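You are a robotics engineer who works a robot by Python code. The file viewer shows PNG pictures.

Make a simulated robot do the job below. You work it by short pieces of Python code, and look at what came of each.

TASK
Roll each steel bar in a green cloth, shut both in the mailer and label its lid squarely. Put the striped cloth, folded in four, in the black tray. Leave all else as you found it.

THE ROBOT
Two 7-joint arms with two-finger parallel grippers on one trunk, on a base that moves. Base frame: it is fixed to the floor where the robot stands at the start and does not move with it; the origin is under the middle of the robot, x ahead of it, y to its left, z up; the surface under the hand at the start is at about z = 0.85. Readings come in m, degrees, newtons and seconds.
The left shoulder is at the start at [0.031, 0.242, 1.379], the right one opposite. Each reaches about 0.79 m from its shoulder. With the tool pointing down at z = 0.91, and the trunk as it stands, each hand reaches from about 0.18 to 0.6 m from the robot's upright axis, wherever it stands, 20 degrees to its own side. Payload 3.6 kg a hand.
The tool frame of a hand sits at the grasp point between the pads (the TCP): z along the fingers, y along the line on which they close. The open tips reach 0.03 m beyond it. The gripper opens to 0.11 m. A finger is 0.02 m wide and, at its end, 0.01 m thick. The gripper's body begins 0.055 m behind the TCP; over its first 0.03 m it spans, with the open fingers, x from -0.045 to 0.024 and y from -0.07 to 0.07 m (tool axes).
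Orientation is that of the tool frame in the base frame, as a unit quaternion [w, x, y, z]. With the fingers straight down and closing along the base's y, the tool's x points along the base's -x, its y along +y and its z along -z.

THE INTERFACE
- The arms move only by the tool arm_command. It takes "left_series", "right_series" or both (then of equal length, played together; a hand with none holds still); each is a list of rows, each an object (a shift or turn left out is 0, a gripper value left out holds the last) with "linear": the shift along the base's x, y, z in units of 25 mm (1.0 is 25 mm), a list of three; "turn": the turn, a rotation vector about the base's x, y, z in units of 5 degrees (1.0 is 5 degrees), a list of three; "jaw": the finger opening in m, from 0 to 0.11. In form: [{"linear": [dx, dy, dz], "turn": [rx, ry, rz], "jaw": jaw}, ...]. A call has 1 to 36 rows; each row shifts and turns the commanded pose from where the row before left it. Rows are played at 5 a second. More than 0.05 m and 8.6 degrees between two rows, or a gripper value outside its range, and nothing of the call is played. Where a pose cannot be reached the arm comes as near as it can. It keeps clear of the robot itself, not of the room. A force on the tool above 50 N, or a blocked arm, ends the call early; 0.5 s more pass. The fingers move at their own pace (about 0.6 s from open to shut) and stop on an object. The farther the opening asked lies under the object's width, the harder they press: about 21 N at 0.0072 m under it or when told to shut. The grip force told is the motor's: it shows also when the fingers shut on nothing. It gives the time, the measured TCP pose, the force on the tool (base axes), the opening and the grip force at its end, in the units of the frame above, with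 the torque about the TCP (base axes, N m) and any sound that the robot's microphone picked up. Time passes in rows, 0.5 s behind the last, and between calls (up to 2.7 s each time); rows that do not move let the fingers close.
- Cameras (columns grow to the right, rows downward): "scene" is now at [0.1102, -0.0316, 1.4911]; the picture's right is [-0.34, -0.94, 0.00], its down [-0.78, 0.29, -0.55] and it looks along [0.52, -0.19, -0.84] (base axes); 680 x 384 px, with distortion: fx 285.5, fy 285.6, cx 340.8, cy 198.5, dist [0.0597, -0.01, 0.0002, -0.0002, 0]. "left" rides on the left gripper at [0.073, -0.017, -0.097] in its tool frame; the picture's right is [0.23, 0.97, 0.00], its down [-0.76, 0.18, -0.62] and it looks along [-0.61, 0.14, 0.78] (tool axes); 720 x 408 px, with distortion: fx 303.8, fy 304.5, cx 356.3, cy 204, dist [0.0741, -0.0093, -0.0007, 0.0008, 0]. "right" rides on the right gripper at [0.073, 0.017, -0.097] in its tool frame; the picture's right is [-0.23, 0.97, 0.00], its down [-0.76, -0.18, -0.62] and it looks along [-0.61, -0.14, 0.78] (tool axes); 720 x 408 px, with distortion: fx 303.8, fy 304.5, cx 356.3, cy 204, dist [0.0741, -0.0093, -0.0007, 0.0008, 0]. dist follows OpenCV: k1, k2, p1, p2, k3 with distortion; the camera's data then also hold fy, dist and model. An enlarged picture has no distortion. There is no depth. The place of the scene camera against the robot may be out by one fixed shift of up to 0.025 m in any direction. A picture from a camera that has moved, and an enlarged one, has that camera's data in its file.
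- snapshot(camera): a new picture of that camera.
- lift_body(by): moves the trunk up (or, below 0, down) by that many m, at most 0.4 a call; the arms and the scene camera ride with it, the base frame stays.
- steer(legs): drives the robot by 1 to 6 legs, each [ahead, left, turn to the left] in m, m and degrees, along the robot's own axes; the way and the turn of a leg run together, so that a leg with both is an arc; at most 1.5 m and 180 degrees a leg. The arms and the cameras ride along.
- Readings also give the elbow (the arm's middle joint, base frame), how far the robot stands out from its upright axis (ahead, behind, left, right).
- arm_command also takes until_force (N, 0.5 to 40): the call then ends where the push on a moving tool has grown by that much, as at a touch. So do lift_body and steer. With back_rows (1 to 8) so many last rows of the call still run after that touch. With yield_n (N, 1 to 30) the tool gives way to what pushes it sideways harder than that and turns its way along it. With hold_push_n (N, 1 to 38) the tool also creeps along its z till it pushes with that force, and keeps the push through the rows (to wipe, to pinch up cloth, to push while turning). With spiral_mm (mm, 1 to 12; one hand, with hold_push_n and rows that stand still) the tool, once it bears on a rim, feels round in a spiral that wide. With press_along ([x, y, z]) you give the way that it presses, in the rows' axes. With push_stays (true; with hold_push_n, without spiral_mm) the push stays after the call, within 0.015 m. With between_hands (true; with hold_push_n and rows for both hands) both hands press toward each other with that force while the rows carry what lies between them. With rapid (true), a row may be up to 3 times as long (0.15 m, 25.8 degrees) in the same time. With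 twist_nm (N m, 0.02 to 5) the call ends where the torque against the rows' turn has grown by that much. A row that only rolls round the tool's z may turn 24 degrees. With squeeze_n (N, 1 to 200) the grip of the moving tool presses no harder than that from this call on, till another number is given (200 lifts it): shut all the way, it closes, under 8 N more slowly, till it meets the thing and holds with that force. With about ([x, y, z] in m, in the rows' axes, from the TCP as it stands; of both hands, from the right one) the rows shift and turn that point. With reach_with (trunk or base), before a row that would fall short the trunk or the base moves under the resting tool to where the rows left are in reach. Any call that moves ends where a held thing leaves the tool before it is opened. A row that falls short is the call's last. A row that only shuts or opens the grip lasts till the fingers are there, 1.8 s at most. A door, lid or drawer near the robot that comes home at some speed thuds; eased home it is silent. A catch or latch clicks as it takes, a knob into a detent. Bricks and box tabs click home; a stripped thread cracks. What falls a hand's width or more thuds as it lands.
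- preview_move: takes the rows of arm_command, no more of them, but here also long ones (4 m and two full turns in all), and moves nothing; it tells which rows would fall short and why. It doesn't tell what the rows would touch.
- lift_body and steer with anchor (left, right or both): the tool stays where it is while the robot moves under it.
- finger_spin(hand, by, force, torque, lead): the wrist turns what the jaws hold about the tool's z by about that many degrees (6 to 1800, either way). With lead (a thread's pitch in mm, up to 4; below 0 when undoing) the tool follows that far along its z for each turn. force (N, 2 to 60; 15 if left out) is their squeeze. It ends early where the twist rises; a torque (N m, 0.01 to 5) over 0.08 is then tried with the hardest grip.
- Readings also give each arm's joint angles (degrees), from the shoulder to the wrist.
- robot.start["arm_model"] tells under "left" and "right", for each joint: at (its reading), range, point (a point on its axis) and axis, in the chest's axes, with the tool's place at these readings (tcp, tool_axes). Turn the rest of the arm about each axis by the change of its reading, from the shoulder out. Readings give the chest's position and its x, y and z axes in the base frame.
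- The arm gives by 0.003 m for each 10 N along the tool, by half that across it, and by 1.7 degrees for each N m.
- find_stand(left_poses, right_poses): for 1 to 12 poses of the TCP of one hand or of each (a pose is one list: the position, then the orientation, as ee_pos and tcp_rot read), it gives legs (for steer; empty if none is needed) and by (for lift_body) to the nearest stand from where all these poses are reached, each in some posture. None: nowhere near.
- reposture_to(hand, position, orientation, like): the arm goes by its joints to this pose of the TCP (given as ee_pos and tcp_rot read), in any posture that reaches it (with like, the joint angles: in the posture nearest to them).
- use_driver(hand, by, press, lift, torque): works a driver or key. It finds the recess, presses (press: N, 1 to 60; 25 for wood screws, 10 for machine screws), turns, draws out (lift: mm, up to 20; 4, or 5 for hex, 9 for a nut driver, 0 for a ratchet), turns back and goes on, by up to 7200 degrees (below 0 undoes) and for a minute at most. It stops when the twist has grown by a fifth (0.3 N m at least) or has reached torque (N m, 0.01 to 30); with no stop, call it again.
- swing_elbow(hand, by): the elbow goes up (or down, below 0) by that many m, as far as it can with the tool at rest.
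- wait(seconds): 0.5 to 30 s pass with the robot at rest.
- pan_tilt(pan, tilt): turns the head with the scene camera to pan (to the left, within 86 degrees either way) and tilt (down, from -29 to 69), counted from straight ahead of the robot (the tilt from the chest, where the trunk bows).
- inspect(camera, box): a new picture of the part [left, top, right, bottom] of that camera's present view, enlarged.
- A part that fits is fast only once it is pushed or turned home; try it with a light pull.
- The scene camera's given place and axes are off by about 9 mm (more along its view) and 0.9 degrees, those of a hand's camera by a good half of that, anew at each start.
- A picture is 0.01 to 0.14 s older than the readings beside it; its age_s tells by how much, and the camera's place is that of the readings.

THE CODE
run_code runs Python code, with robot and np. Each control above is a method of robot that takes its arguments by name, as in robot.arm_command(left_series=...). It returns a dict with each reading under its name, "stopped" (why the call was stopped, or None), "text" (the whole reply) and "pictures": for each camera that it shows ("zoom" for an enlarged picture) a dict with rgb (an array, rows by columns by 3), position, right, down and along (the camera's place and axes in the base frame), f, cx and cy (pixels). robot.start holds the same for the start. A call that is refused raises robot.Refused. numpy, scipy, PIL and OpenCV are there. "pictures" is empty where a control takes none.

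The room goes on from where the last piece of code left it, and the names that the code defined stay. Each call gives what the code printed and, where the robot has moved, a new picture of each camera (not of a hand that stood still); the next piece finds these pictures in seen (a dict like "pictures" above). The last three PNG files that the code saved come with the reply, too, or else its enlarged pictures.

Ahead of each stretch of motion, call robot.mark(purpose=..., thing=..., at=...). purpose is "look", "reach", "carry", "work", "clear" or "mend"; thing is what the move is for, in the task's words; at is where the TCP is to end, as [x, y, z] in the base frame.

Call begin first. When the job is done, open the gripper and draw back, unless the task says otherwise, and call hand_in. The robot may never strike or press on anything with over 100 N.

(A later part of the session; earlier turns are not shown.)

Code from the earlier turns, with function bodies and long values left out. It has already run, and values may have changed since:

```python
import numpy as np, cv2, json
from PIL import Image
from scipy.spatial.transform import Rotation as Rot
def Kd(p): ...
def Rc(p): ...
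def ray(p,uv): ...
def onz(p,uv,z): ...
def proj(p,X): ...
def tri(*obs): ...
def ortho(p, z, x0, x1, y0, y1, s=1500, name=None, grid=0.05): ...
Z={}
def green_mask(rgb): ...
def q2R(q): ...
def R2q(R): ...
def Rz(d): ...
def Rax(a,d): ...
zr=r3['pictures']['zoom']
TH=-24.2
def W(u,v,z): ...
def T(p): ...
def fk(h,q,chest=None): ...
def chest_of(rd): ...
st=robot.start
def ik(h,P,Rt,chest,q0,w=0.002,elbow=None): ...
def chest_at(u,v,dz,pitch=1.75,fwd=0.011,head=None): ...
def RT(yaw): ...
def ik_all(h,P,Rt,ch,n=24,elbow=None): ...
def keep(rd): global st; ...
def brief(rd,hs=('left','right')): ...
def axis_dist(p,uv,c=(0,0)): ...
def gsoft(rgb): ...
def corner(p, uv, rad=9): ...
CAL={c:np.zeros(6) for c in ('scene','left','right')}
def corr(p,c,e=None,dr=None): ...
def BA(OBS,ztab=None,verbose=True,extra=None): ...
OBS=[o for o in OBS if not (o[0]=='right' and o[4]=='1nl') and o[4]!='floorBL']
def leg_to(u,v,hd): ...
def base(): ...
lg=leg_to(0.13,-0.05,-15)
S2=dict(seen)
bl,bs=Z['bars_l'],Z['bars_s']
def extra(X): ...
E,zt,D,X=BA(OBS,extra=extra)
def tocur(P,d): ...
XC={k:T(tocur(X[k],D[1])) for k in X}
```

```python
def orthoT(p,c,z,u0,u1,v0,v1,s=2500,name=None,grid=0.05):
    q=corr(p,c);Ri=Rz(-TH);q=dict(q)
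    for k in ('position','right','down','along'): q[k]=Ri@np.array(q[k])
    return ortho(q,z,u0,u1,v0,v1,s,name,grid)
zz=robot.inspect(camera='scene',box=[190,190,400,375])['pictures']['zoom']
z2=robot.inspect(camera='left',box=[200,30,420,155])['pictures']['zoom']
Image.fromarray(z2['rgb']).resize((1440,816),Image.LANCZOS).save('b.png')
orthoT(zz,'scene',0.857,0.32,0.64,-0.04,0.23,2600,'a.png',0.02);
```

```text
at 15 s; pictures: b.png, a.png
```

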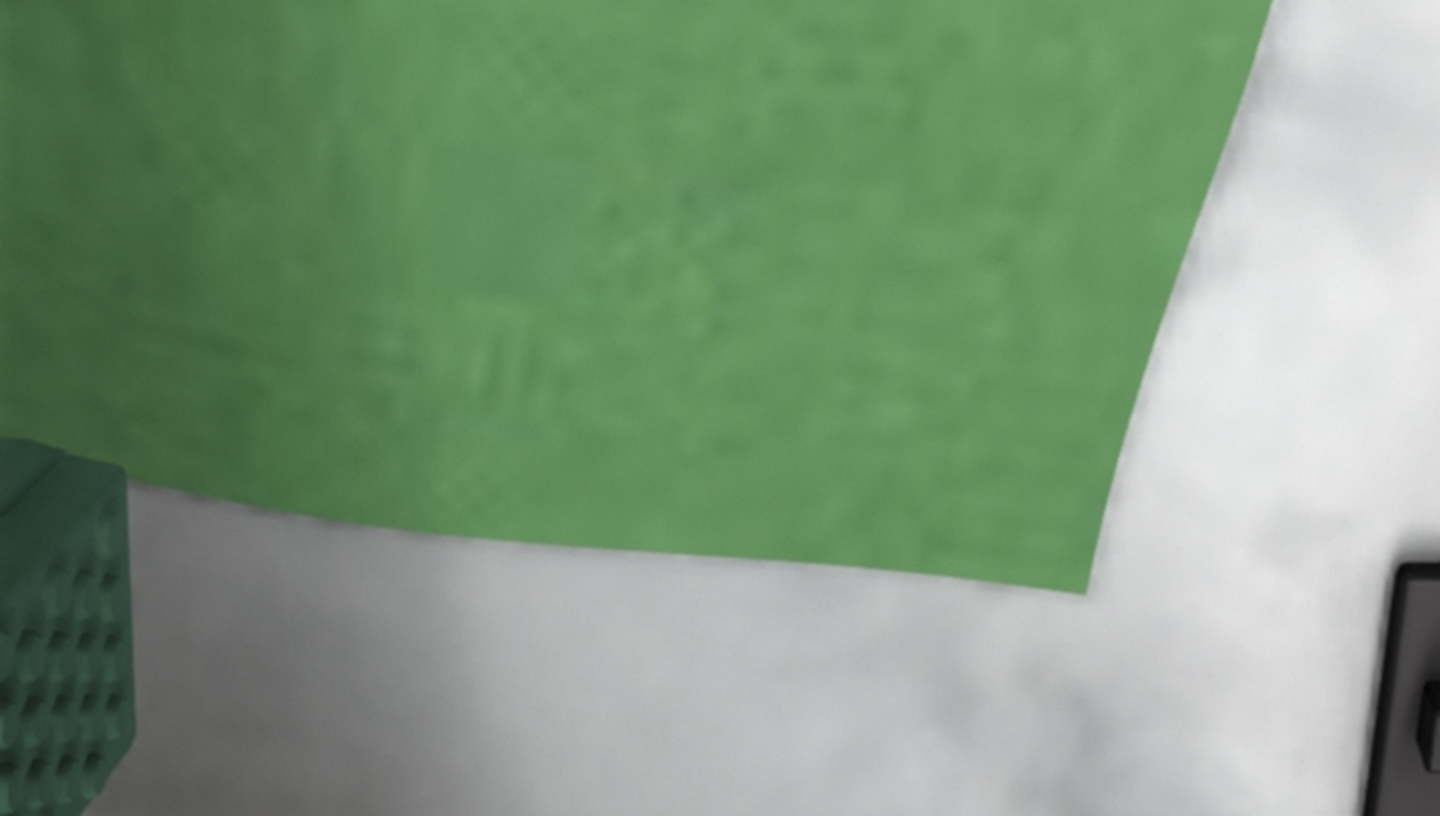

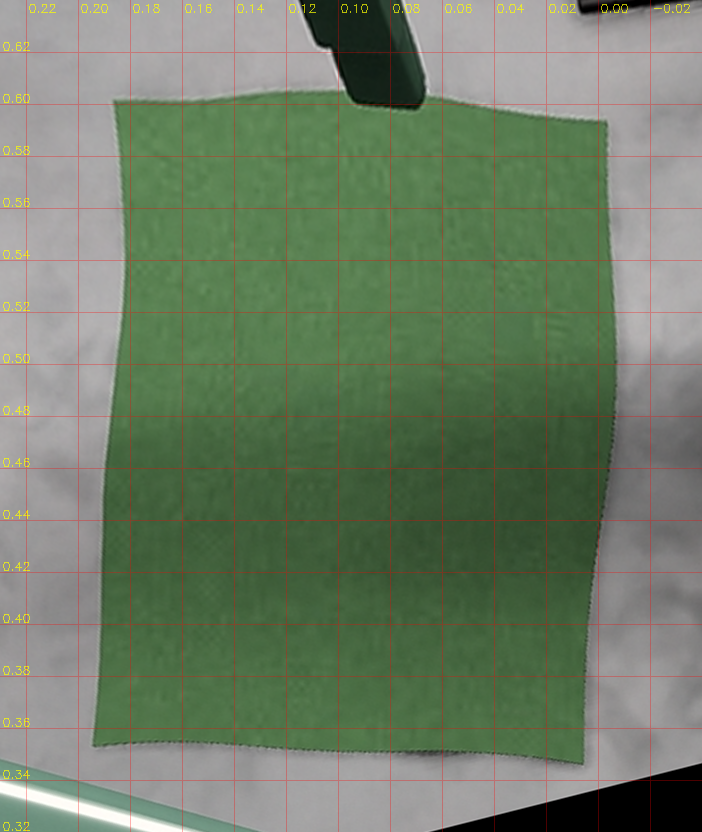

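```python
from scipy.spatial.transform import Slerp
JAW={'left':0.11,'right':0.11}
def pose(h): return T(st[h+'_ee_pos']),q2R(st[h+'_tcp_rot'])
def wp(p,R=None,j=None,v=0.04,r=0.03): return dict(p=np.array(p,float),R=R,j=j,v=v,r=r)
def dense(h,wps,start=None):
    p0,R0=pose(h) if start is None else start
    P=[p0];Rs=[R0];J=[JAW[h]];Vs=[wps[0]['v']];rr=[0]
    for w in wps:
        P.append(w['p']);Rs.append(Rs[-1] if w['R'] is None else w['R']);J.append(J[-1] if w['j'] is None else w['j']);Vs.append(w['v']);rr.append(w['r'])
    P=np.array(P);n=len(P)-1;s_=np.linspace(0,n,n*100+1)
    Q=np.array([np.interp(s_,range(n+1),P[:,k]) for k in range(3)]).T
    for i in range(1,n):
        La,Lb=np.linalg.norm(P[i]-P[i-1]),np.linalg.norm(P[i+1]-P[i])
        if min(La,Lb)<1e-4 or rr[i]<=0: continue
        a,b=min(0.5,rr[i]/La),min(0.5,rr[i]/Lb);A=P[i]+(P[i-1]-P[i])*a;B=P[i]+(P[i+1]-P[i])*b
        m=(s_>=i-a)&(s_<=i+b);t=np.where(s_[m]<i,0.5*(s_[m]-i+a)/a,0.5+0.5*(s_[m]-i)/b)[:,None]
        Q[m]=(1-t)**2*A+2*t*(1-t)*P[i]+t*t*B
    RR_=Slerp(range(n+1),Rot.from_matrix(Rs))(s_)
    return Q,RR_,np.interp(s_,range(n+1),J),np.array(Vs)[np.clip(np.ceil(s_).astype(int),1,n)]
def timing(Q,RR_,Jw,vm,acc=0.014,wmax=7.5,jr=0.02):
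    d=np.linalg.norm(np.diff(Q,axis=0),axis=1);a=np.degrees((RR_[1:]*RR_[:-1].inv()).magnitude())
    L=np.maximum(np.maximum(d,a/wmax*vm[1:]),np.abs(np.diff(Jw))/jr*vm[1:])+1e-9
    v=vm.astype(float).copy();v[0]=min(v[0],0.006);v[-1]=min(v[-1],0.004)
    for i in range(1,len(v)): v[i]=min(v[i],np.sqrt(v[i-1]**2+2*acc*L[i-1]))
    for i in range(len(v)-2,-1,-1): v[i]=min(v[i],np.sqrt(v[i+1]**2+2*acc*L[i]))
    return np.r_[0,np.cumsum(L/(0.5*(v[1:]+v[:-1])))]
def sample(Q,RR_,Jw,t,N):
    ts=np.linspace(0,t[-1],N+1)
    return np.array([np.interp(ts,t,Q[:,k]) for k in range(3)]).T,Slerp(t,RR_)(np.clip(ts,0,t[-1])),np.interp(ts,t,Jw)
def torows(P,R,J):
    return [dict(linear=(W(*(P[i+1]-P[i]))/0.025).tolist(),turn=(np.degrees((R[i+1]*R[i].inv()).as_rotvec())/5).tolist(),jaw=float(np.clip(J[i+1],0,0.11))) for i in range(len(P)-1)]
def rows(h,wps,N=None,start=None,**k):
    Q,RR_,Jw,vm=dense(h,wps,start);t=timing(Q,RR_,Jw,vm,**k)
    return torows(*sample(Q,RR_,Jw,t,N or max(1,int(np.ceil(t[-1])))))
def run(left=None,right=None,quiet=False,**k):
    n=max(len(left or []),len(right or []))
    for i in range(0,n,36):
        a={}
        if left: a['left_series']=left[i:i+36]
        if right: a['right_series']=right[i:i+36]
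        rd=keep(robot.arm_command(**a,**k))
        for h in ('left','right'):
            if h+'_series' in a:
                for r_ in a[h+'_series']:
                    if 'jaw' in r_: JAW[h]=r_['jaw']
        if rd['stopped']: break
    if not quiet: brief(rd,[h for h,x in (('left',left),('right',right)) if x])
    return rd
def prev(left=None,right=None):
    a={}
    if left: a['left_series']=left[:36]
    if right: a['right_series']=right[:36]
    t=robot.preview_move(**a)['text'];print('preview',len(left or right),'rows:',t);return t
def mark(p,thing,at): robot.mark(purpose=p,thing=thing,at=W(*at).tolist())
RB=RT(-90+7.6)
rw=rows('left',[wp((0.655,0.0,0.99),RB,0.06),wp((0.6715,-0.0483,0.965),RB,0.044,r=0.02),wp((0.6715,-0.0483,0.93),v=0.015)])
prev(left=rw)
```

```text
preview 8 rows: every row is in reach
at 15 s; pictures: scene
```

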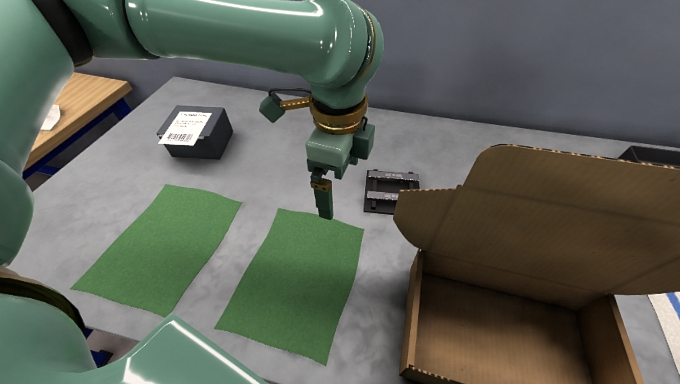

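```python
mark('reach','steel bar',(0.6715,-0.0483,0.902))
run(left=rw);
```

```text
t 17.1 stopped None
left T [ 0.6704 -0.0469  0.9297] F [ 0.1  0.4 -0.7] open 0.0439 grip 0.0 q [86.0, 29.9, -94.4, 86.1, 110.6, -95.9, 19.6] el [0.562 0.214 1.178]
  | left joints allow a turn about the tool's z of: [200.0, -170.0]
at 17 s; pictures: scene, left
```

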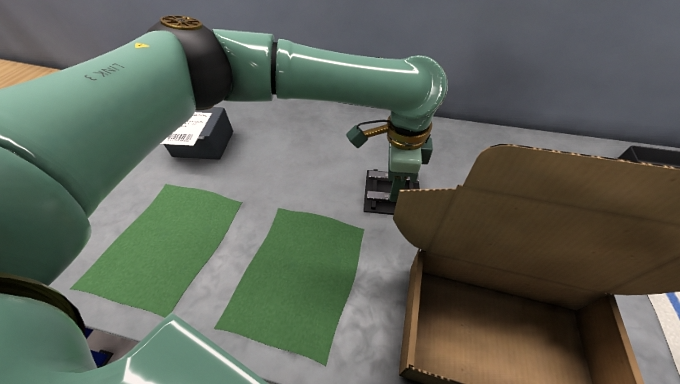

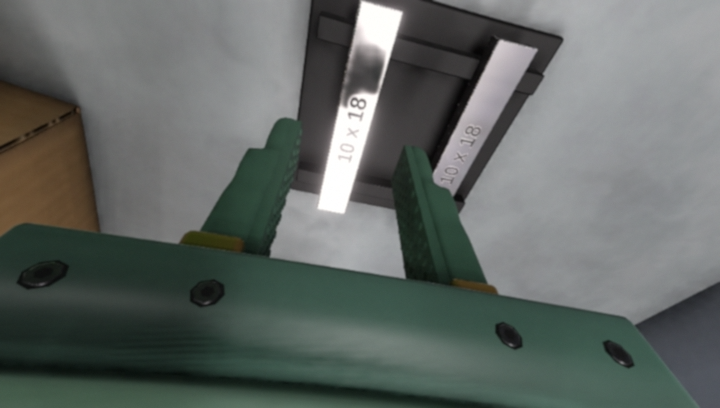

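```python
S3=dict(seen);pc=corr(S3['left'],'left')
for k,uv in (('barN_nl',(362,1)),('barN_fl',(403,11)),('barN_nr',(318,209)),('barN_fr',(344,213)),('barF_nl',(499,39)),('barF_fl',(537,49))):
    print(k,proj(pc,W(*XC[k]))[0].round(1),uv,T(onz(pc,uv,0.8814)))
def toolpts(h,pts,rd=None):
    rd=rd or st;return np.array(rd[h+'_ee_pos'])+np.array(pts)@q2R(rd[h+'_tcp_rot']).T
def overlay(p,c,segs,name,k=2):
    q=corr(p,c);im=cv2.resize(np.ascontiguousarray(p['rgb']),None,fx=k,fy=k,interpolation=cv2.INTER_CUBIC)
    for sgm in segs:
        uv=(proj(q,sgm)+0.5)*k-0.5
        cv2.polylines(im,[np.round(uv*16).astype('i4')],False,(255,0,0),1,cv2.LINE_AA,4)
    Image.fromarray(im).save(name)
def fingers(h,rd=None):
    o=(rd or st)[h+'_opening']/2
    return [toolpts(h,[(0.01,sg*o,-0.03),(0.01,sg*o,0.03),(-0.01,sg*o,0.03),(-0.01,sg*o,-0.03)],rd) for sg in (1,-1)]+[toolpts(h,[(0.01,sg*o,0.03),(0.01,sg*(o+0.01),0.03),(0.01,sg*(o+0.01),0.0)],rd) for sg in (1,-1)]
zz=robot.inspect(camera='left',box=[220,90,480,237])['pictures']['zoom']
overlay(zz,'left',fingers('left'),'a.png',1.5)
```

```text
barN_nl [360.3   3.6] (362, 1) [0.6559 0.006  0.8814]
barN_fl [402.7  16.3] (403, 11) [0.6724 0.0088 0.8814]
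barN_nr [318.6 211. ] (318, 209) [ 0.6696 -0.102   0.8814]
barN_fr [344.6 216.3] (344, 213) [ 0.6858 -0.0992  0.8814]
barF_nl [498.8  43.4] (499, 39) [0.7141 0.0138 0.8814]
barF_fl [537.4  53.6] (537, 49) [0.7313 0.016  0.8814]
at 17 s; pictures: a.png
```

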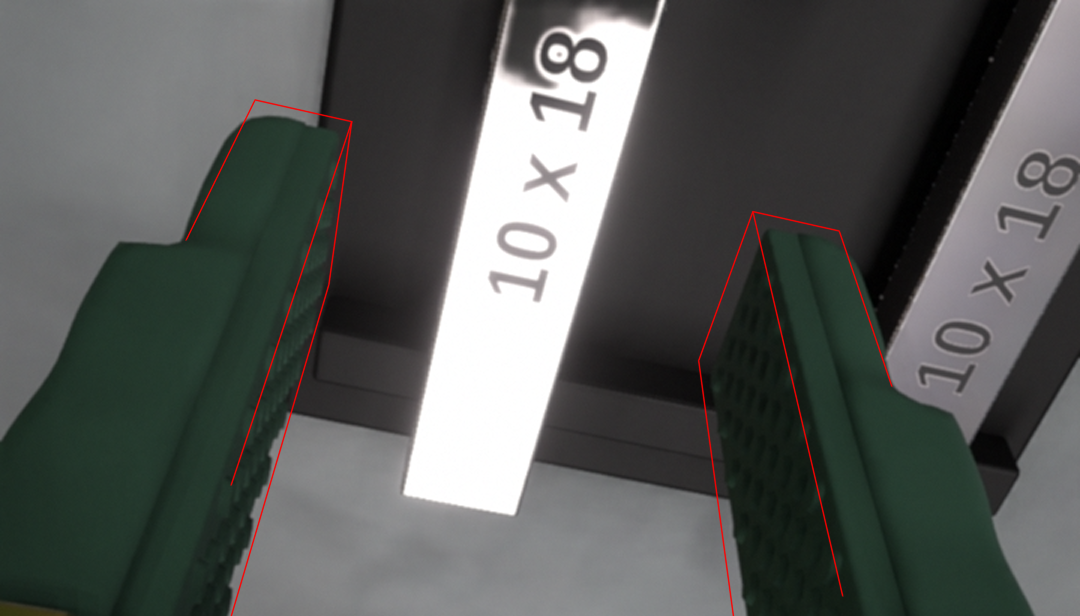

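```python
mark('reach','steel bar',(0.671,-0.0467,0.9015))
rw=rows('left',[wp((0.671,-0.0467,0.9015),RB,0.036,v=0.015)])+[dict(jaw=0.0)]
run(left=rw)
assert 0.012<st['left_opening']<0.021 and not st['stopped']
RC2=RT(-92)
mark('carry','steel bar onto the green cloth',(0.534,0.091,0.888))
rw=rows('left',[wp((0.671,-0.045,0.945),v=0.025,r=0.025),wp((0.625,0.055,0.945),RT(-88)),wp((0.534,0.091,0.925),RC2,r=0.025),wp((0.534,0.091,0.895),v=0.015)])
run(left=rw)
run(left=[dict(linear=[0,0,-0.08])]*7,until_force=3);
```

```text
t 18.5 stopped None
left T [ 0.6719 -0.0481  0.9019] F [-0.3  0.1  1. ] open 0.0175 grip 21.3 q [82.8, 28.9, -94.5, 83.5, 107.2, -93.2, 17.5] el [0.558 0.211 1.16 ]
  | left joints allow a turn about the tool's z of: [190.0, -160.0]
t 21.3 stopped None
left T [0.5315 0.0916 0.8954] F [ 0.3  0.3 -1.4] open 0.0175 grip 21.5 q [76.9, 60.4, -98.2, 127.4, 93.1, -90.9, 21.5] el [0.487 0.364 1.165]
  | left joints allow a turn about the tool's z of: [190.0, -150.0]
t 23.1 stopped stopped in row 6 (left hand): the force on the tool changed by as much as was asked; the commanded pose now lies on the row's line, as far along as the tool got
left T [0.5336 0.0912 0.8866] F [-0.1 -0.2 -0.9] open 0.0175 grip 20.4 q [75.8, 60.0, -98.4, 126.4, 91.7, -89.9, 20.8] el [0.488 0.365 1.161]
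  | left joints allow a turn about the tool's z of: [190.0, -150.0]
  | stopped in row 6 (left hand): the force on the tool changed by as much as was asked; the commanded pose now lies on the row's line, as far along as the tool got
at 23 s; pictures: scene, left
```

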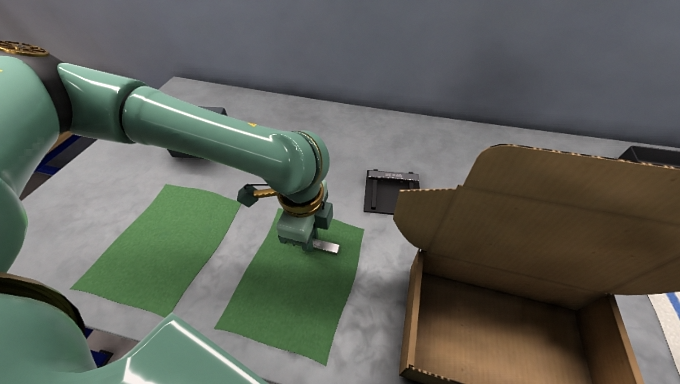

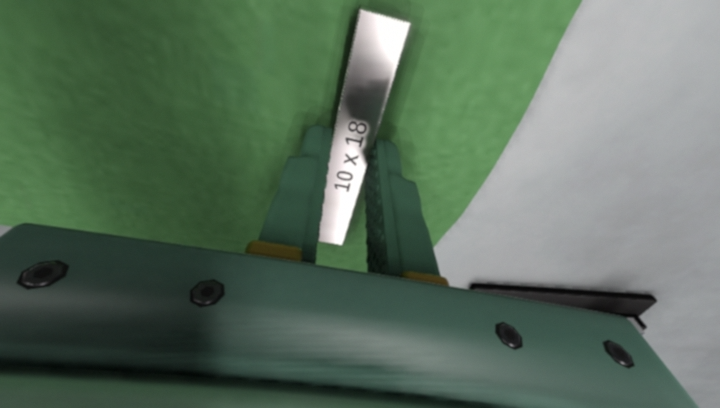

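```python
ZT=0.8866  # TCP height with the tips on one layer of cloth
AX=np.array([np.cos(np.radians(-2)),np.sin(np.radians(-2)),0])
def pinch_rows(op,ax,shift,n=8,pre=3):
    return [dict(linear=[0,0,0],jaw=op)]*pre+[dict(linear=(W(*(ax*shift/n))/0.025).tolist(),jaw=float(op*(1-(i+1)/n))) for i in range(n)]+[dict(linear=[0,0,0],jaw=0.0)]*2
mark('clear','steel bar',(0.534,0.091,0.912))
rw=[dict(linear=[0,0,0.03],jaw=0.032)];run(left=rw,quiet=True)
mark('reach','green cloth (far edge)',(0.582,0.0895,ZT))
rw=rows('left',[wp((0.534,0.091,0.914),RC2,0.032,v=0.02,r=0.01),wp((0.582,0.0895,0.914),v=0.025,r=0.012),wp((0.582,0.0895,ZT+0.003),v=0.012)])
run(left=rw)
mark('work','green cloth (pinch up the far edge)',(0.567,0.09,ZT))
run(left=pinch_rows(0.032,AX,-0.015),hold_push_n=6);
```

```text
t 25.2 stopped None
left T [0.5821 0.0875 0.8898] F [ 1.  -0.4  0.2] open 0.0315 grip 0.1 q [77.2, 57.3, -95.6, 116.3, 97.0, -89.7, 11.9] el [0.496 0.354 1.162]
  | left joints allow a turn about the tool's z of: [180.0, -160.0]
t 28.0 stopped None
left T [0.5678 0.0873 0.8804] F [ 1.4 -0.1  6.1] open 0.002 grip 7.8 q [75.6, 57.5, -96.4, 118.6, 94.1, -89.1, 14.2] el [0.496 0.352 1.156]
  | left joints allow a turn about the tool's z of: [180.0, -150.0]
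at 28 s; pictures: scene, left
```

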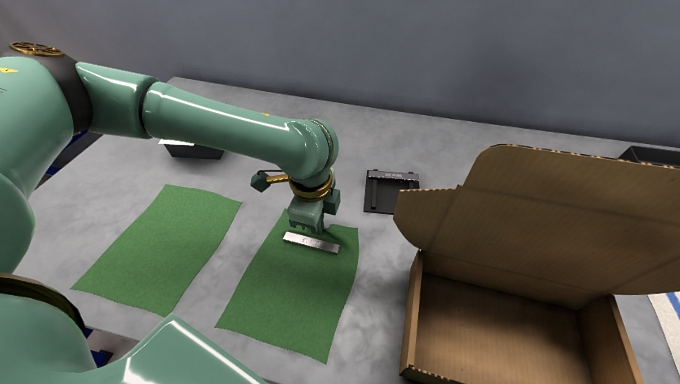

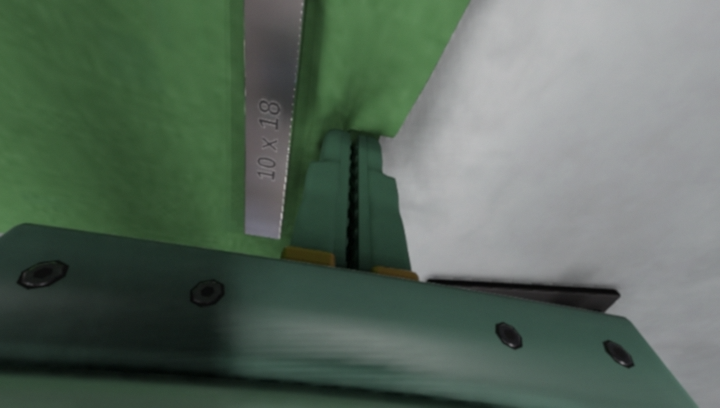

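```python
robot.inspect(camera='left',box=[230,30,500,183]);robot.inspect(camera='scene',box=[262,200,375,264]);
```

```text
at 28 s; pictures: 063_zoom.png, 064_zoom.png
```

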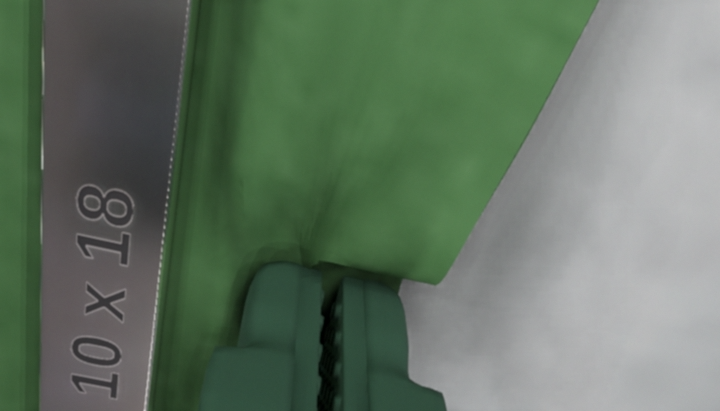

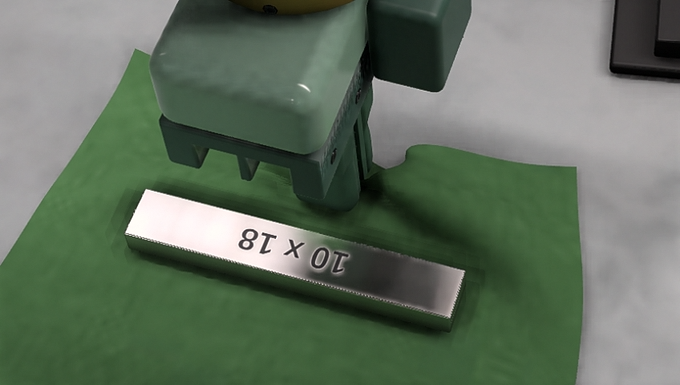

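```python
zs=robot.inspect(camera='scene',box=[262,200,375,264])['pictures']['zoom'];zsc=corr(zs,'scene')
for z in (0.866,0.862):
    print(z,[T(onz(zsc,uv,z)) for uv in ((146,189),(127,234),(452,316),(464,270))])
lc=corr(seen['left'],'left')
for z in (0.866,0.862):
    print(z,[T(onz(lc,uv,z)) for uv in ((246,234),(281,238),(245,2),(304,2))])
print(tri((zsc,(452,316)),(lc,(246,234))),T(tri((zsc,(452,316)),(lc,(246,234)))[0]),T(tri((zsc,(464,270)),(lc,(281,238)))[0]))
print([T(onz(zsc,uv,0.856)) for uv in ((136,49),(577,167),(375,165),(412,146))])
print(st['left_tcp_rot'],np.degrees(Rot.from_matrix(q2R(st['left_tcp_rot'])@RC2.T).as_rotvec()))
```

```text
0.866 [array([0.5452, 0.1442, 0.866 ]), array([0.5278, 0.144 , 0.866 ]), array([0.5248, 0.0349, 0.866 ]), array([0.5413, 0.0353, 0.866 ])]
0.862 [array([0.5474, 0.1457, 0.862 ]), array([0.5298, 0.1455, 0.862 ]), array([0.5268, 0.0355, 0.862 ]), array([0.5435, 0.0359, 0.862 ])]
0.866 [array([0.5237, 0.0356, 0.866 ]), array([0.5414, 0.0359, 0.866 ]), array([0.5273, 0.1372, 0.866 ]), array([0.5449, 0.1409, 0.866 ])]
0.862 [array([0.5225, 0.0314, 0.862 ]), array([0.5408, 0.0317, 0.862 ]), array([0.5262, 0.1365, 0.862 ]), array([0.5444, 0.1404, 0.862 ])]
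(array([ 0.4925, -0.1828,  0.8661]), array([0.0006, 0.0006])) [0.5242 0.0352 0.8661] [0.5414 0.0354 0.8656]
[array([0.6045, 0.1724, 0.856 ]), array([0.5939, 0.0096, 0.856 ]), array([0.5782, 0.076 , 0.856 ]), array([0.5886, 0.0659, 0.856 ])]
[0.003, 0.852, 0.524, 0.002] [-0.1707 -0.3761 -0.615 ]
at 28 s; pictures: 065_zoom.png
```

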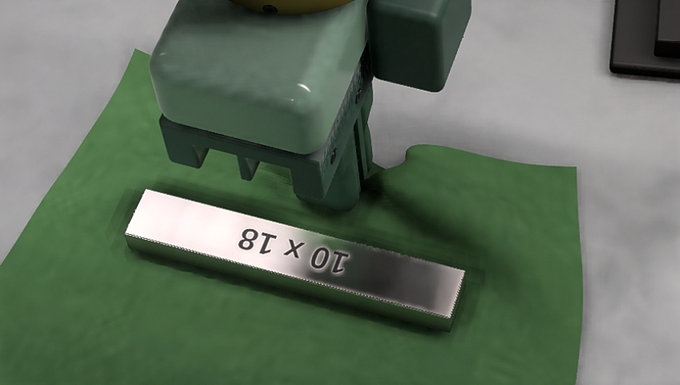

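```python
mark('work','green cloth (fold its edge over the bar)',(0.528,0.09,0.901))
rw=rows('left',[wp((0.562,0.089,0.902),RC2,0.0,v=0.007,r=0.008),wp((0.528,0.09,0.901),v=0.008)])
run(left=rw);
robot.inspect(camera='left',box=[200,0,520,181]);robot.inspect(camera='scene',box=[250,195,390,275]);
```

```text
t 29.9 stopped None
left T [0.5282 0.0906 0.8999] F [-0.3 -0.5 -0.3] open 0.002 grip 7.5 q [76.7, 60.5, -97.3, 128.0, 94.9, -92.2, 22.2] el [0.49  0.367 1.166]
  | left joints allow a turn about the tool's z of: [190.0, -150.0]
at 30 s; pictures: scene, left, 067_zoom.png, 068_zoom.png
```

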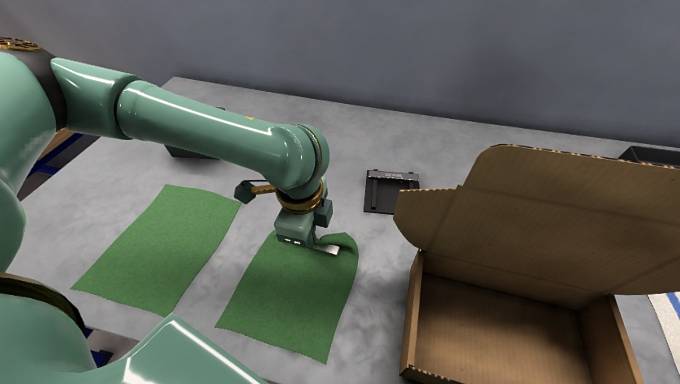

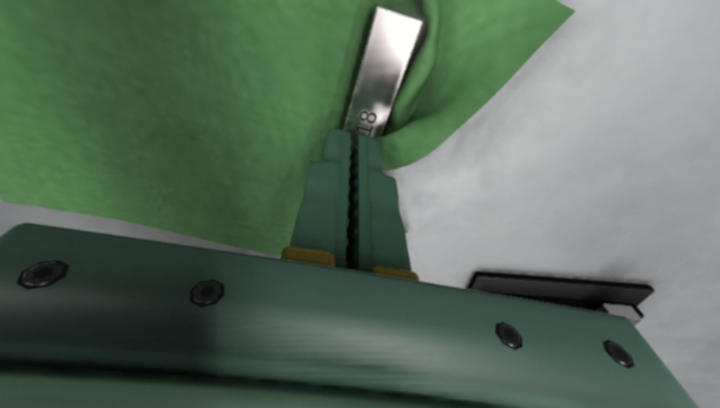

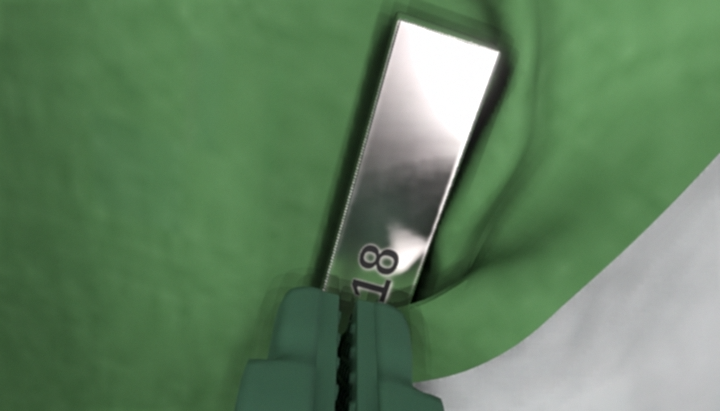

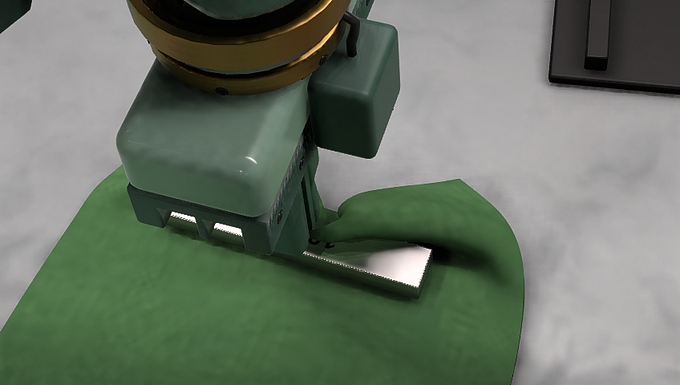

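```python
mark('mend','green cloth (lay the short flap back)',(0.585,0.089,0.886))
rw=rows('left',[wp((0.560,0.089,0.902),RC2,0.0,v=0.012,r=0.012),wp((0.574,0.089,0.884),v=0.01,r=0.004),wp((0.590,0.089,0.884),j=0.034,v=0.006,r=0.002),wp((0.588,0.089,0.915),v=0.02,r=0.012),wp((0.534,0.090,0.915),j=0.042,v=0.025)])
run(left=rw);
robot.inspect(camera='scene',box=[250,195,390,275]);
```

```text
t 33.1 stopped None
left T [0.5329 0.0903 0.9151] F [-1.4  0.4 -0.8] open 0.0421 grip 0.1 q [78.6, 60.8, -96.2, 128.8, 97.6, -94.7, 22.9] el [0.486 0.368 1.172]
  | left joints allow a turn about the tool's z of: [190.0, -150.0]
at 33 s; pictures: scene, left, 071_zoom.png
```

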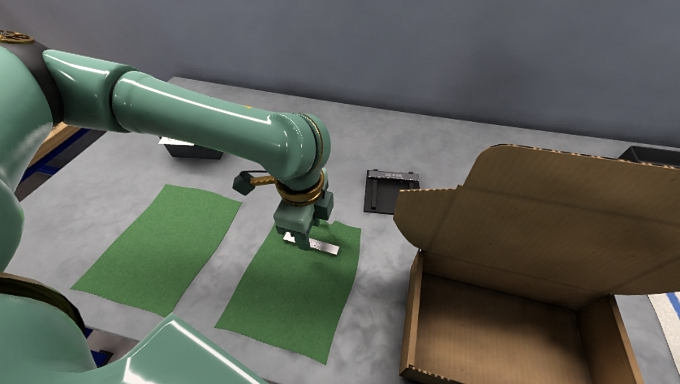

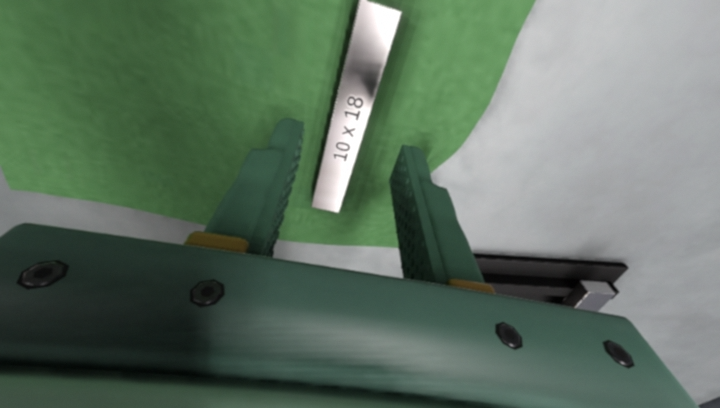

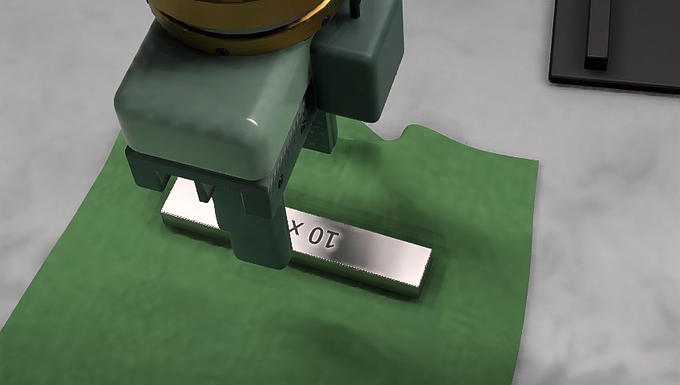

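```python
mark('mend','steel bar (to the end of the cloth)',(0.592,0.089,0.887))
rw=rows('left',[wp((0.534,0.090,0.887),RC2,0.034,v=0.015)])+[dict(jaw=0.0)]
run(left=rw)
assert 0.012<st['left_opening']<0.022 and not st['stopped']
rw=rows('left',[wp((0.535,0.090,0.908),v=0.02,r=0.012),wp((0.592,0.089,0.908),v=0.025,r=0.012),wp((0.592,0.089,0.8873),v=0.01)])+[dict(jaw=0.034)]
run(left=rw)
mark('reach','green cloth (near edge)',(0.378,0.10,0.885))
rw=rows('left',[wp((0.592,0.089,0.93),RC2,0.034,v=0.025,r=0.025),wp((0.385,0.10,0.925),j=0.032)])
prev(left=rw)
```

```text
t 34.6 stopped None
left T [0.535  0.0908 0.8871] F [-0.2  0.5 -0.4] open 0.0177 grip 21.0 q [74.6, 59.7, -96.7, 125.8, 92.4, -91.0, 20.6] el [0.488 0.365 1.158]
  | left joints allow a turn about the tool's z of: [190.0, -150.0]
t 36.4 stopped None
left T [0.5925 0.0885 0.8882] F [-0.1  0.1  0.7] open 0.0338 grip 0.1 q [75.9, 56.6, -93.9, 113.9, 97.4, -90.3, 10.7] el [0.498 0.35  1.157]
  | left joints allow a turn about the tool's z of: [180.0, -160.0]
preview 9 rows: left hand would fall short: row 6, 7, 8, 9 (row 6: joint 4 at its end (1 is at the shoulder); short by 0.009 m and 0.0 degrees; the last pose is in reach with the trunk moved by 0.1 m; with reach_with the robot looks for a place from which the rows are in reach)
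at 36 s; pictures: scene, left
```

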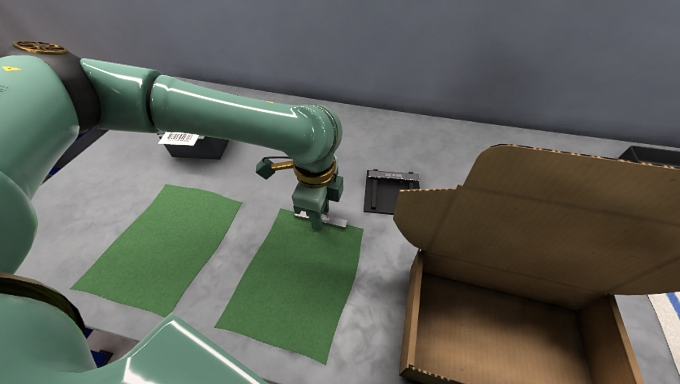

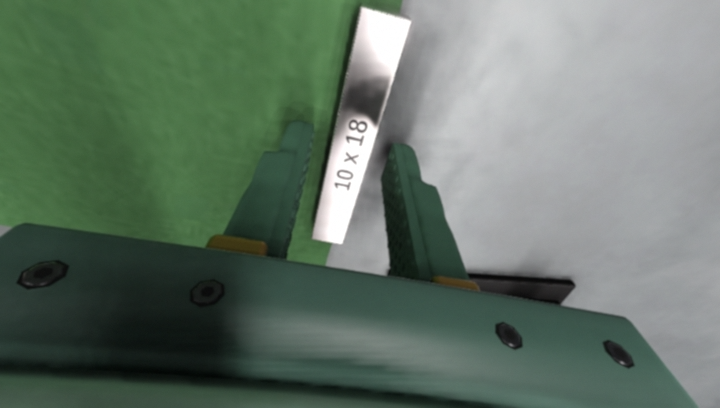

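```python
mark('clear','steel bar',(0.592,0.089,0.968))
keep(robot.lift_body(by=0.08));brief(st,['left']);print(T(st['chest position']))
mark('reach','green cloth (near edge)',(0.374,0.10,0.885))
rw=rows('left',[wp((0.40,0.10,0.935),RC2,0.032),wp((0.374,0.10,0.92),r=0.02),wp((0.374,0.10,0.887),v=0.014)])
t=prev(left=rw)
if 'every row' in t: run(left=rw)
```

```text
t 38.0 stopped None
left T [0.5931 0.0887 0.9667] F [-1.2  0.2 -0.6] open 0.0338 grip 0.1 q [67.0, 54.3, -85.5, 109.5, 98.4, -94.9, 8.8] el [0.48  0.346 1.218]
[ 0.1533 -0.0569  1.3104]
preview 10 rows: every row is in reach
t 40.3 stopped None
left T [0.3711 0.099  0.8865] F [-0.1  0.6  0.8] open 0.0325 grip 0.0 q [44.2, 56.9, -99.4, 136.7, 61.5, -93.7, 40.5] el [0.424 0.374 1.16 ]
  | left joints allow a turn about the tool's z of: [230.0, -140.0]
at 40 s; pictures: scene, right, left
```

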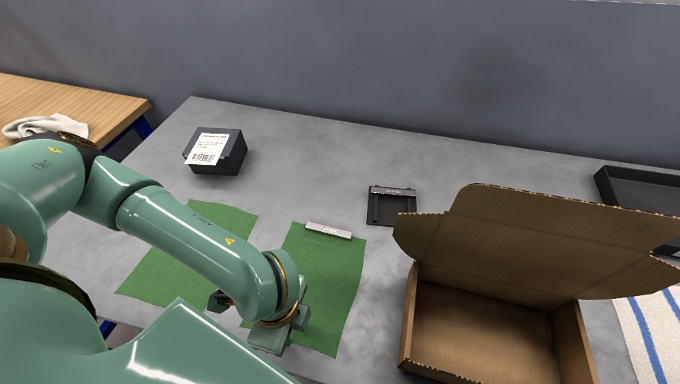

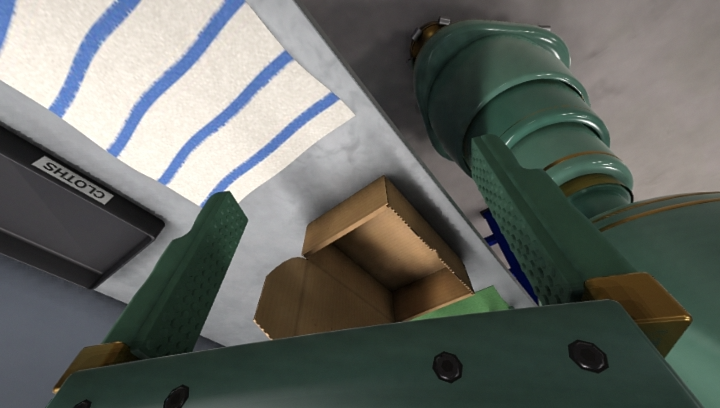

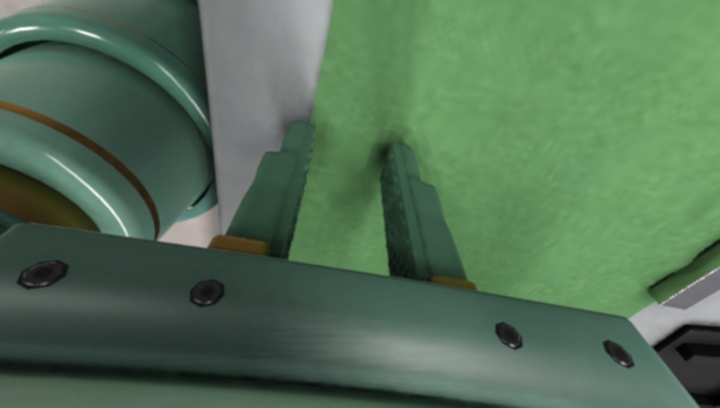

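```python
mark('work','green cloth (pinch the near edge, fold it over the bar)',(0.745,0.087,0.90))
pr=pinch_rows(0.032,AX,0.015);pr[0]=dict(linear=(W(0.003,0,0)/0.025).tolist(),jaw=0.032)
run(left=pr,hold_push_n=6)
rw=rows('left',[wp((0.42,0.099,0.968),RC2,0.0,v=0.022,r=0.04),wp((0.49,0.096,1.04),v=0.03,r=0.04),wp((0.583,0.093,1.062),v=0.03)])
t=prev(left=rw)
if 'every row' in t and st['left_opening']>0.0008: run(left=rw)
```

```text
t 43.3 stopped None
left T [0.3881 0.0992 0.8803] F [-2.1  0.3  8. ] open 0.0073 grip 13.9 q [45.5, 57.0, -98.2, 133.5, 63.5, -90.7, 36.0] el [0.428 0.369 1.164]
  | left joints allow a turn about the tool's z of: [230.0, -140.0]
preview 12 rows: every row is in reach
t 46.2 stopped None
left T [0.5835 0.0934 1.0606] F [-0.5  0.4  0.5] open 0.0073 grip 13.9 q [76.8, 58.9, -81.2, 118.3, 114.4, -108.2, 17.5] el [0.48  0.362 1.261]
  | left joints allow a turn about the tool's z of: [210.0, -160.0]
at 46 s; pictures: scene, left
```

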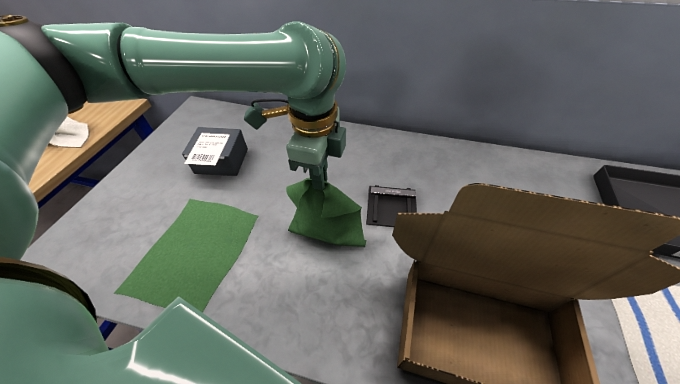

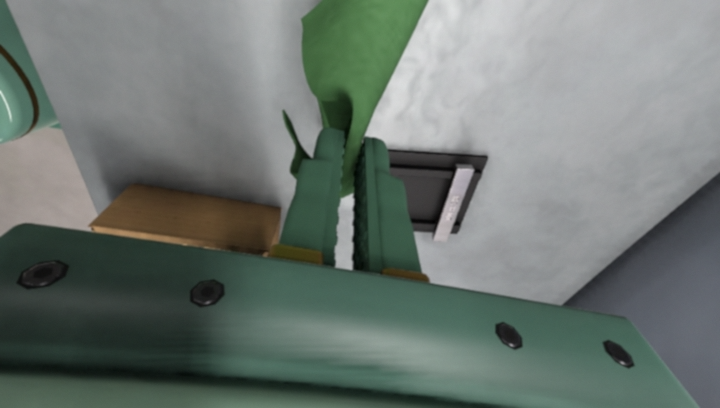

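```python
print(T(st['left_ee_pos']),st['t'],st['left_opening'])
robot.inspect(camera='scene',box=[255,170,405,255]);robot.inspect(camera='left',box=[200,0,560,204]);
```

```text
[0.5835 0.0934 1.0606] 46.2 0.0073
at 49 s; pictures: 085_zoom.png, 086_zoom.png
```

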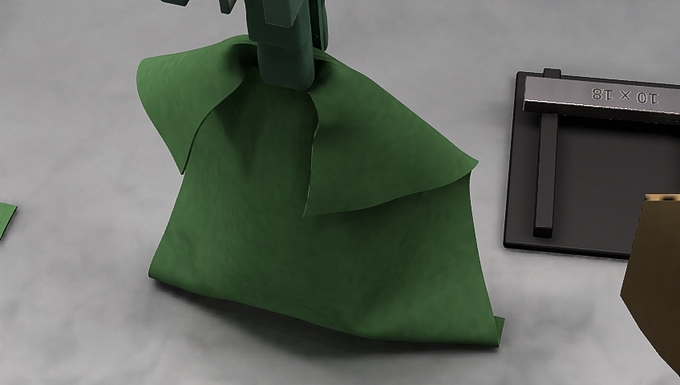

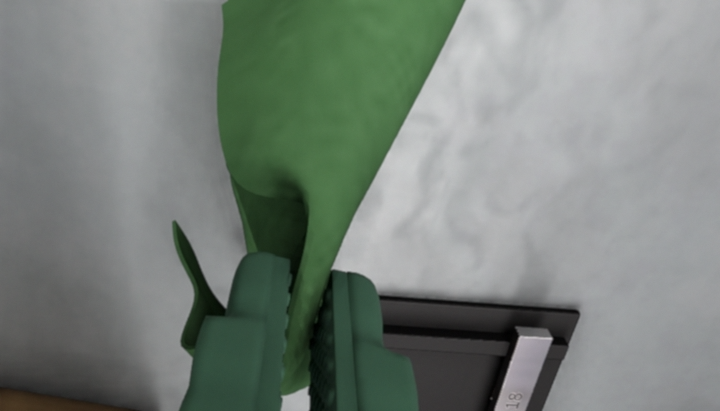

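```python
mark('work','green cloth (fold it over the bar)',(0.75,0.088,0.895))
rw=rows('left',[wp((0.68,0.091,1.035),RC2,0.0,v=0.03,r=0.04),wp((0.74,0.089,0.96),v=0.025,r=0.03),wp((0.755,0.088,0.895),v=0.018)])
t=prev(left=rw)
if 'every row' in t:
    run(left=rw)
    robot.inspect(camera='scene',box=[270,165,420,250])
```

```text
preview 12 rows: every row is in reach
t 52.0 stopped None
left T [0.7547 0.0888 0.8954] F [-1.5 -0.4  0. ] open 0.0073 grip 13.6 q [64.0, 29.5, -74.8, 49.9, 96.0, -87.9, -30.8] el [0.515 0.229 1.178]
  | left joints allow a turn about the tool's z of: [140.0, -200.0]
at 52 s; pictures: scene, left, 089_zoom.png
```

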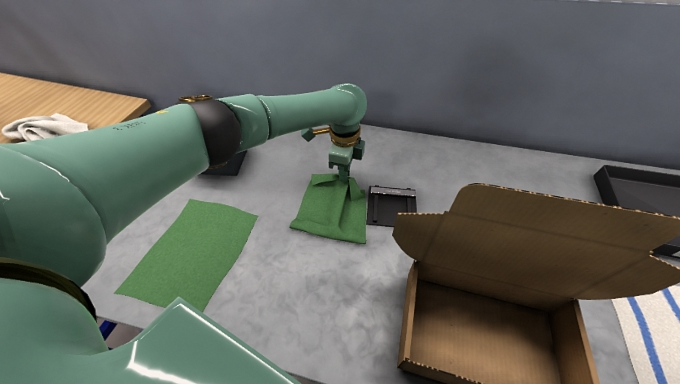

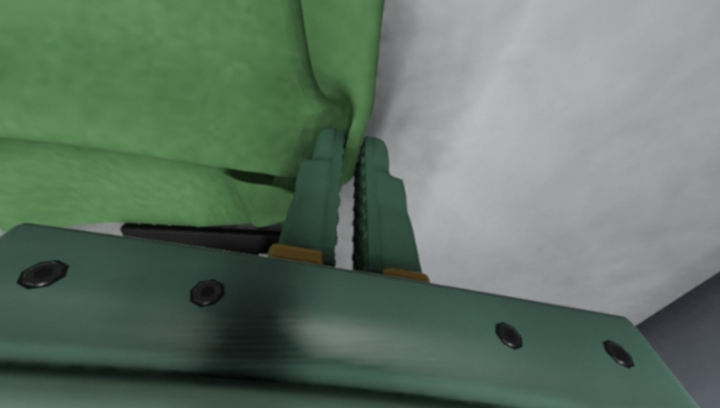

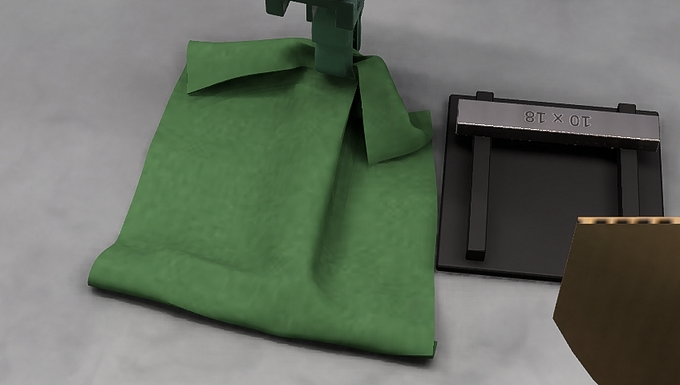

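```python
zs=robot.inspect(camera='scene',box=[270,165,420,250])['pictures']['zoom'];zsc=corr(zs,'scene')
print([T(onz(zsc,uv,0.859)) for uv in ((90,283),(150,299),(210,316),(270,331),(330,344),(433,355))])
mark('reach','steel bar in the green cloth',(0.592,0.089,0.888))
rw=[dict(jaw=0.04)]+rows('left',[wp((0.757,0.088,0.94),RC2,0.045,v=0.025,r=0.025),wp((0.62,0.089,0.94),r=0.03),wp((0.592,0.089,0.925),j=0.05,v=0.025)])
for r_ in rw: r_['jaw']=max(r_['jaw'],0.04)
run(left=rw)
robot.inspect(camera='scene',box=[270,165,420,250]);
```

```text
[array([0.5821, 0.1803, 0.859 ]), array([0.5804, 0.1467, 0.859 ]), array([0.5782, 0.1135, 0.859 ]), array([0.5771, 0.0813, 0.859 ]), array([0.5772, 0.05  , 0.859 ]), array([ 0.5835, -0.0015,  0.859 ])]
t 55.6 stopped None
left T [0.5935 0.0874 0.9238] F [-0.4  0.   0.1] open 0.0506 grip 0.1 q [59.2, 51.7, -82.0, 104.2, 92.2, -91.9, 5.0] el [0.476 0.34  1.192]
  | left joints allow a turn about the tool's z of: [170.0, -160.0]
at 56 s; pictures: scene, left, 091_zoom.png, 093_zoom.png
```

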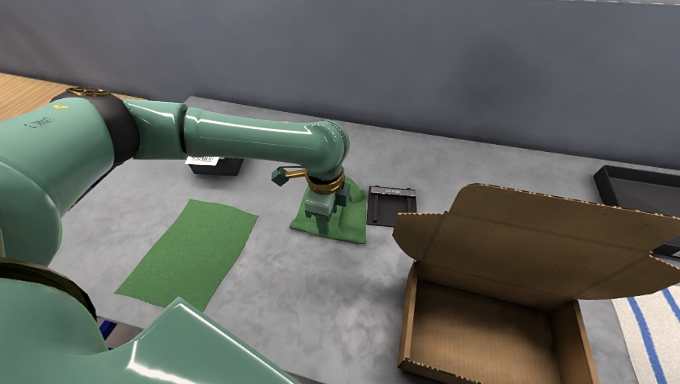

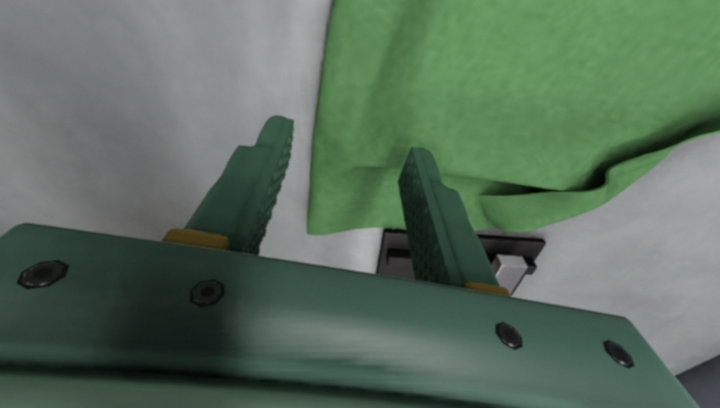

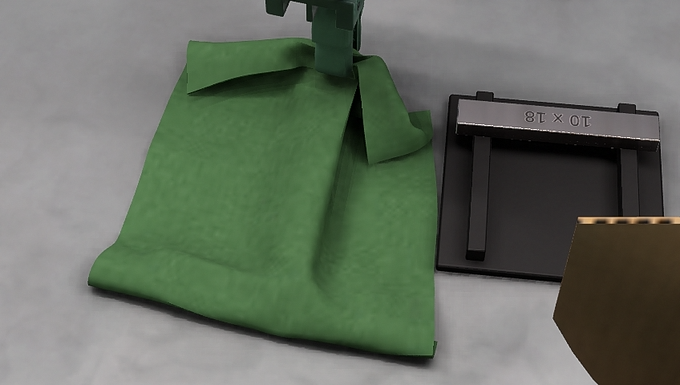

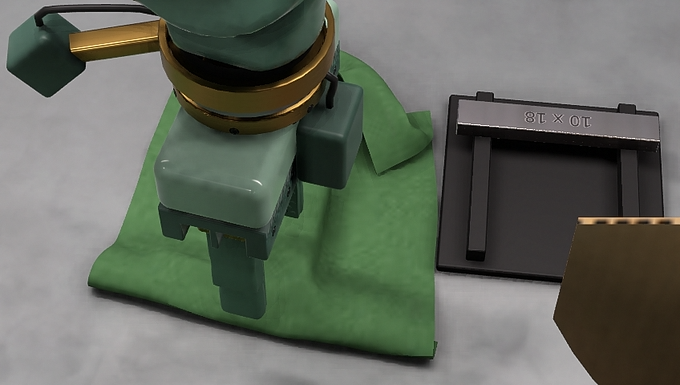

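```python
mark('reach','steel bar in the green cloth',(0.591,0.089,0.885))
rw=rows('left',[wp((0.591,0.089,0.885),RC2,0.044,v=0.014)])+[dict(jaw=0.032),dict(jaw=0.02),dict(jaw=0.0)]
run(left=rw)
assert 0.016<st['left_opening']<0.034 and not st['stopped']
mark('work','green cloth (roll: bring its long end under the bar)',(0.60,0.10,0.888))
rw=rows('left',[wp((0.59,0.09,0.97),RC2,0.0,v=0.03,r=0.05),wp((0.53,0.10,1.08),r=0.05),wp((0.44,0.105,1.095),v=0.03)])
t=prev(left=rw)
if 'every row' in t:
    run(left=rw)
    robot.inspect(camera='scene',box=[180,160,400,340])
```

```text
t 58.1 stopped None
left T [0.5902 0.0897 0.8854] F [ 0.1 -0.2 -0.2] open 0.0201 grip 21.3 q [55.0, 49.7, -82.6, 100.1, 86.4, -87.0, 2.4] el [0.47  0.334 1.172]
  | left joints allow a turn about the tool's z of: [170.0, -170.0]
preview 11 rows: left hand would fall short: row 10, 11 (row 10: joint 4 at its end (1 is at the shoulder); short by 0.019 m and 0.0 degrees; the last pose is in reach with the trunk moved by 0.1 m; with reach_with the robot looks for a place from which the rows are in reach)
at 58 s; pictures: scene, left
```

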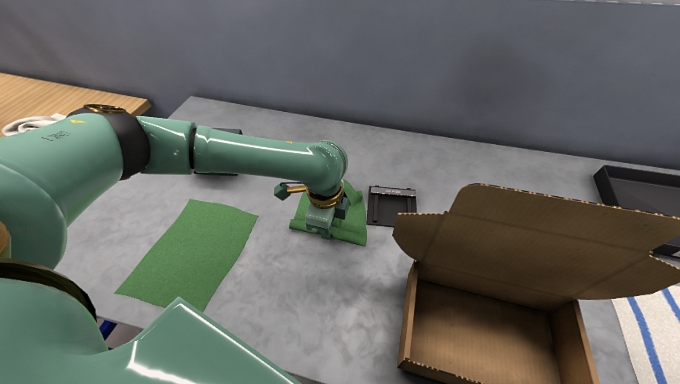

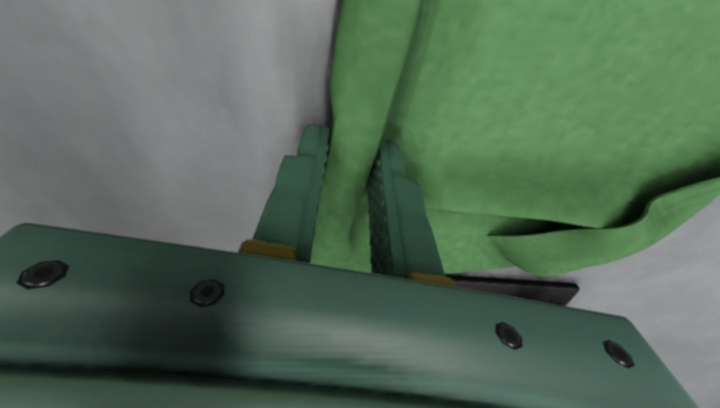

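```python
rw=rows('left',[wp((0.59,0.095,0.97),RC2,0.0,v=0.03,r=0.05),wp((0.55,0.108,1.08),r=0.05),wp((0.47,0.115,1.09),v=0.03)])
t=prev(left=rw)
if 'every row' in t:
    run(left=rw)
    robot.inspect(camera='scene',box=[180,160,400,340])
```

```text
preview 10 rows: every row is in reach
t 60.6 stopped None
left T [0.4725 0.1145 1.0907] F [-0.5  0.4 -2.2] open 0.0201 grip 20.1 q [78.6, 68.9, -81.3, 143.8, 119.0, -111.3, 34.3] el [0.445 0.403 1.277]
  | left joints allow a turn about the tool's z of: [0.0, 0.0]
at 61 s; pictures: scene, left, 100_zoom.png
```

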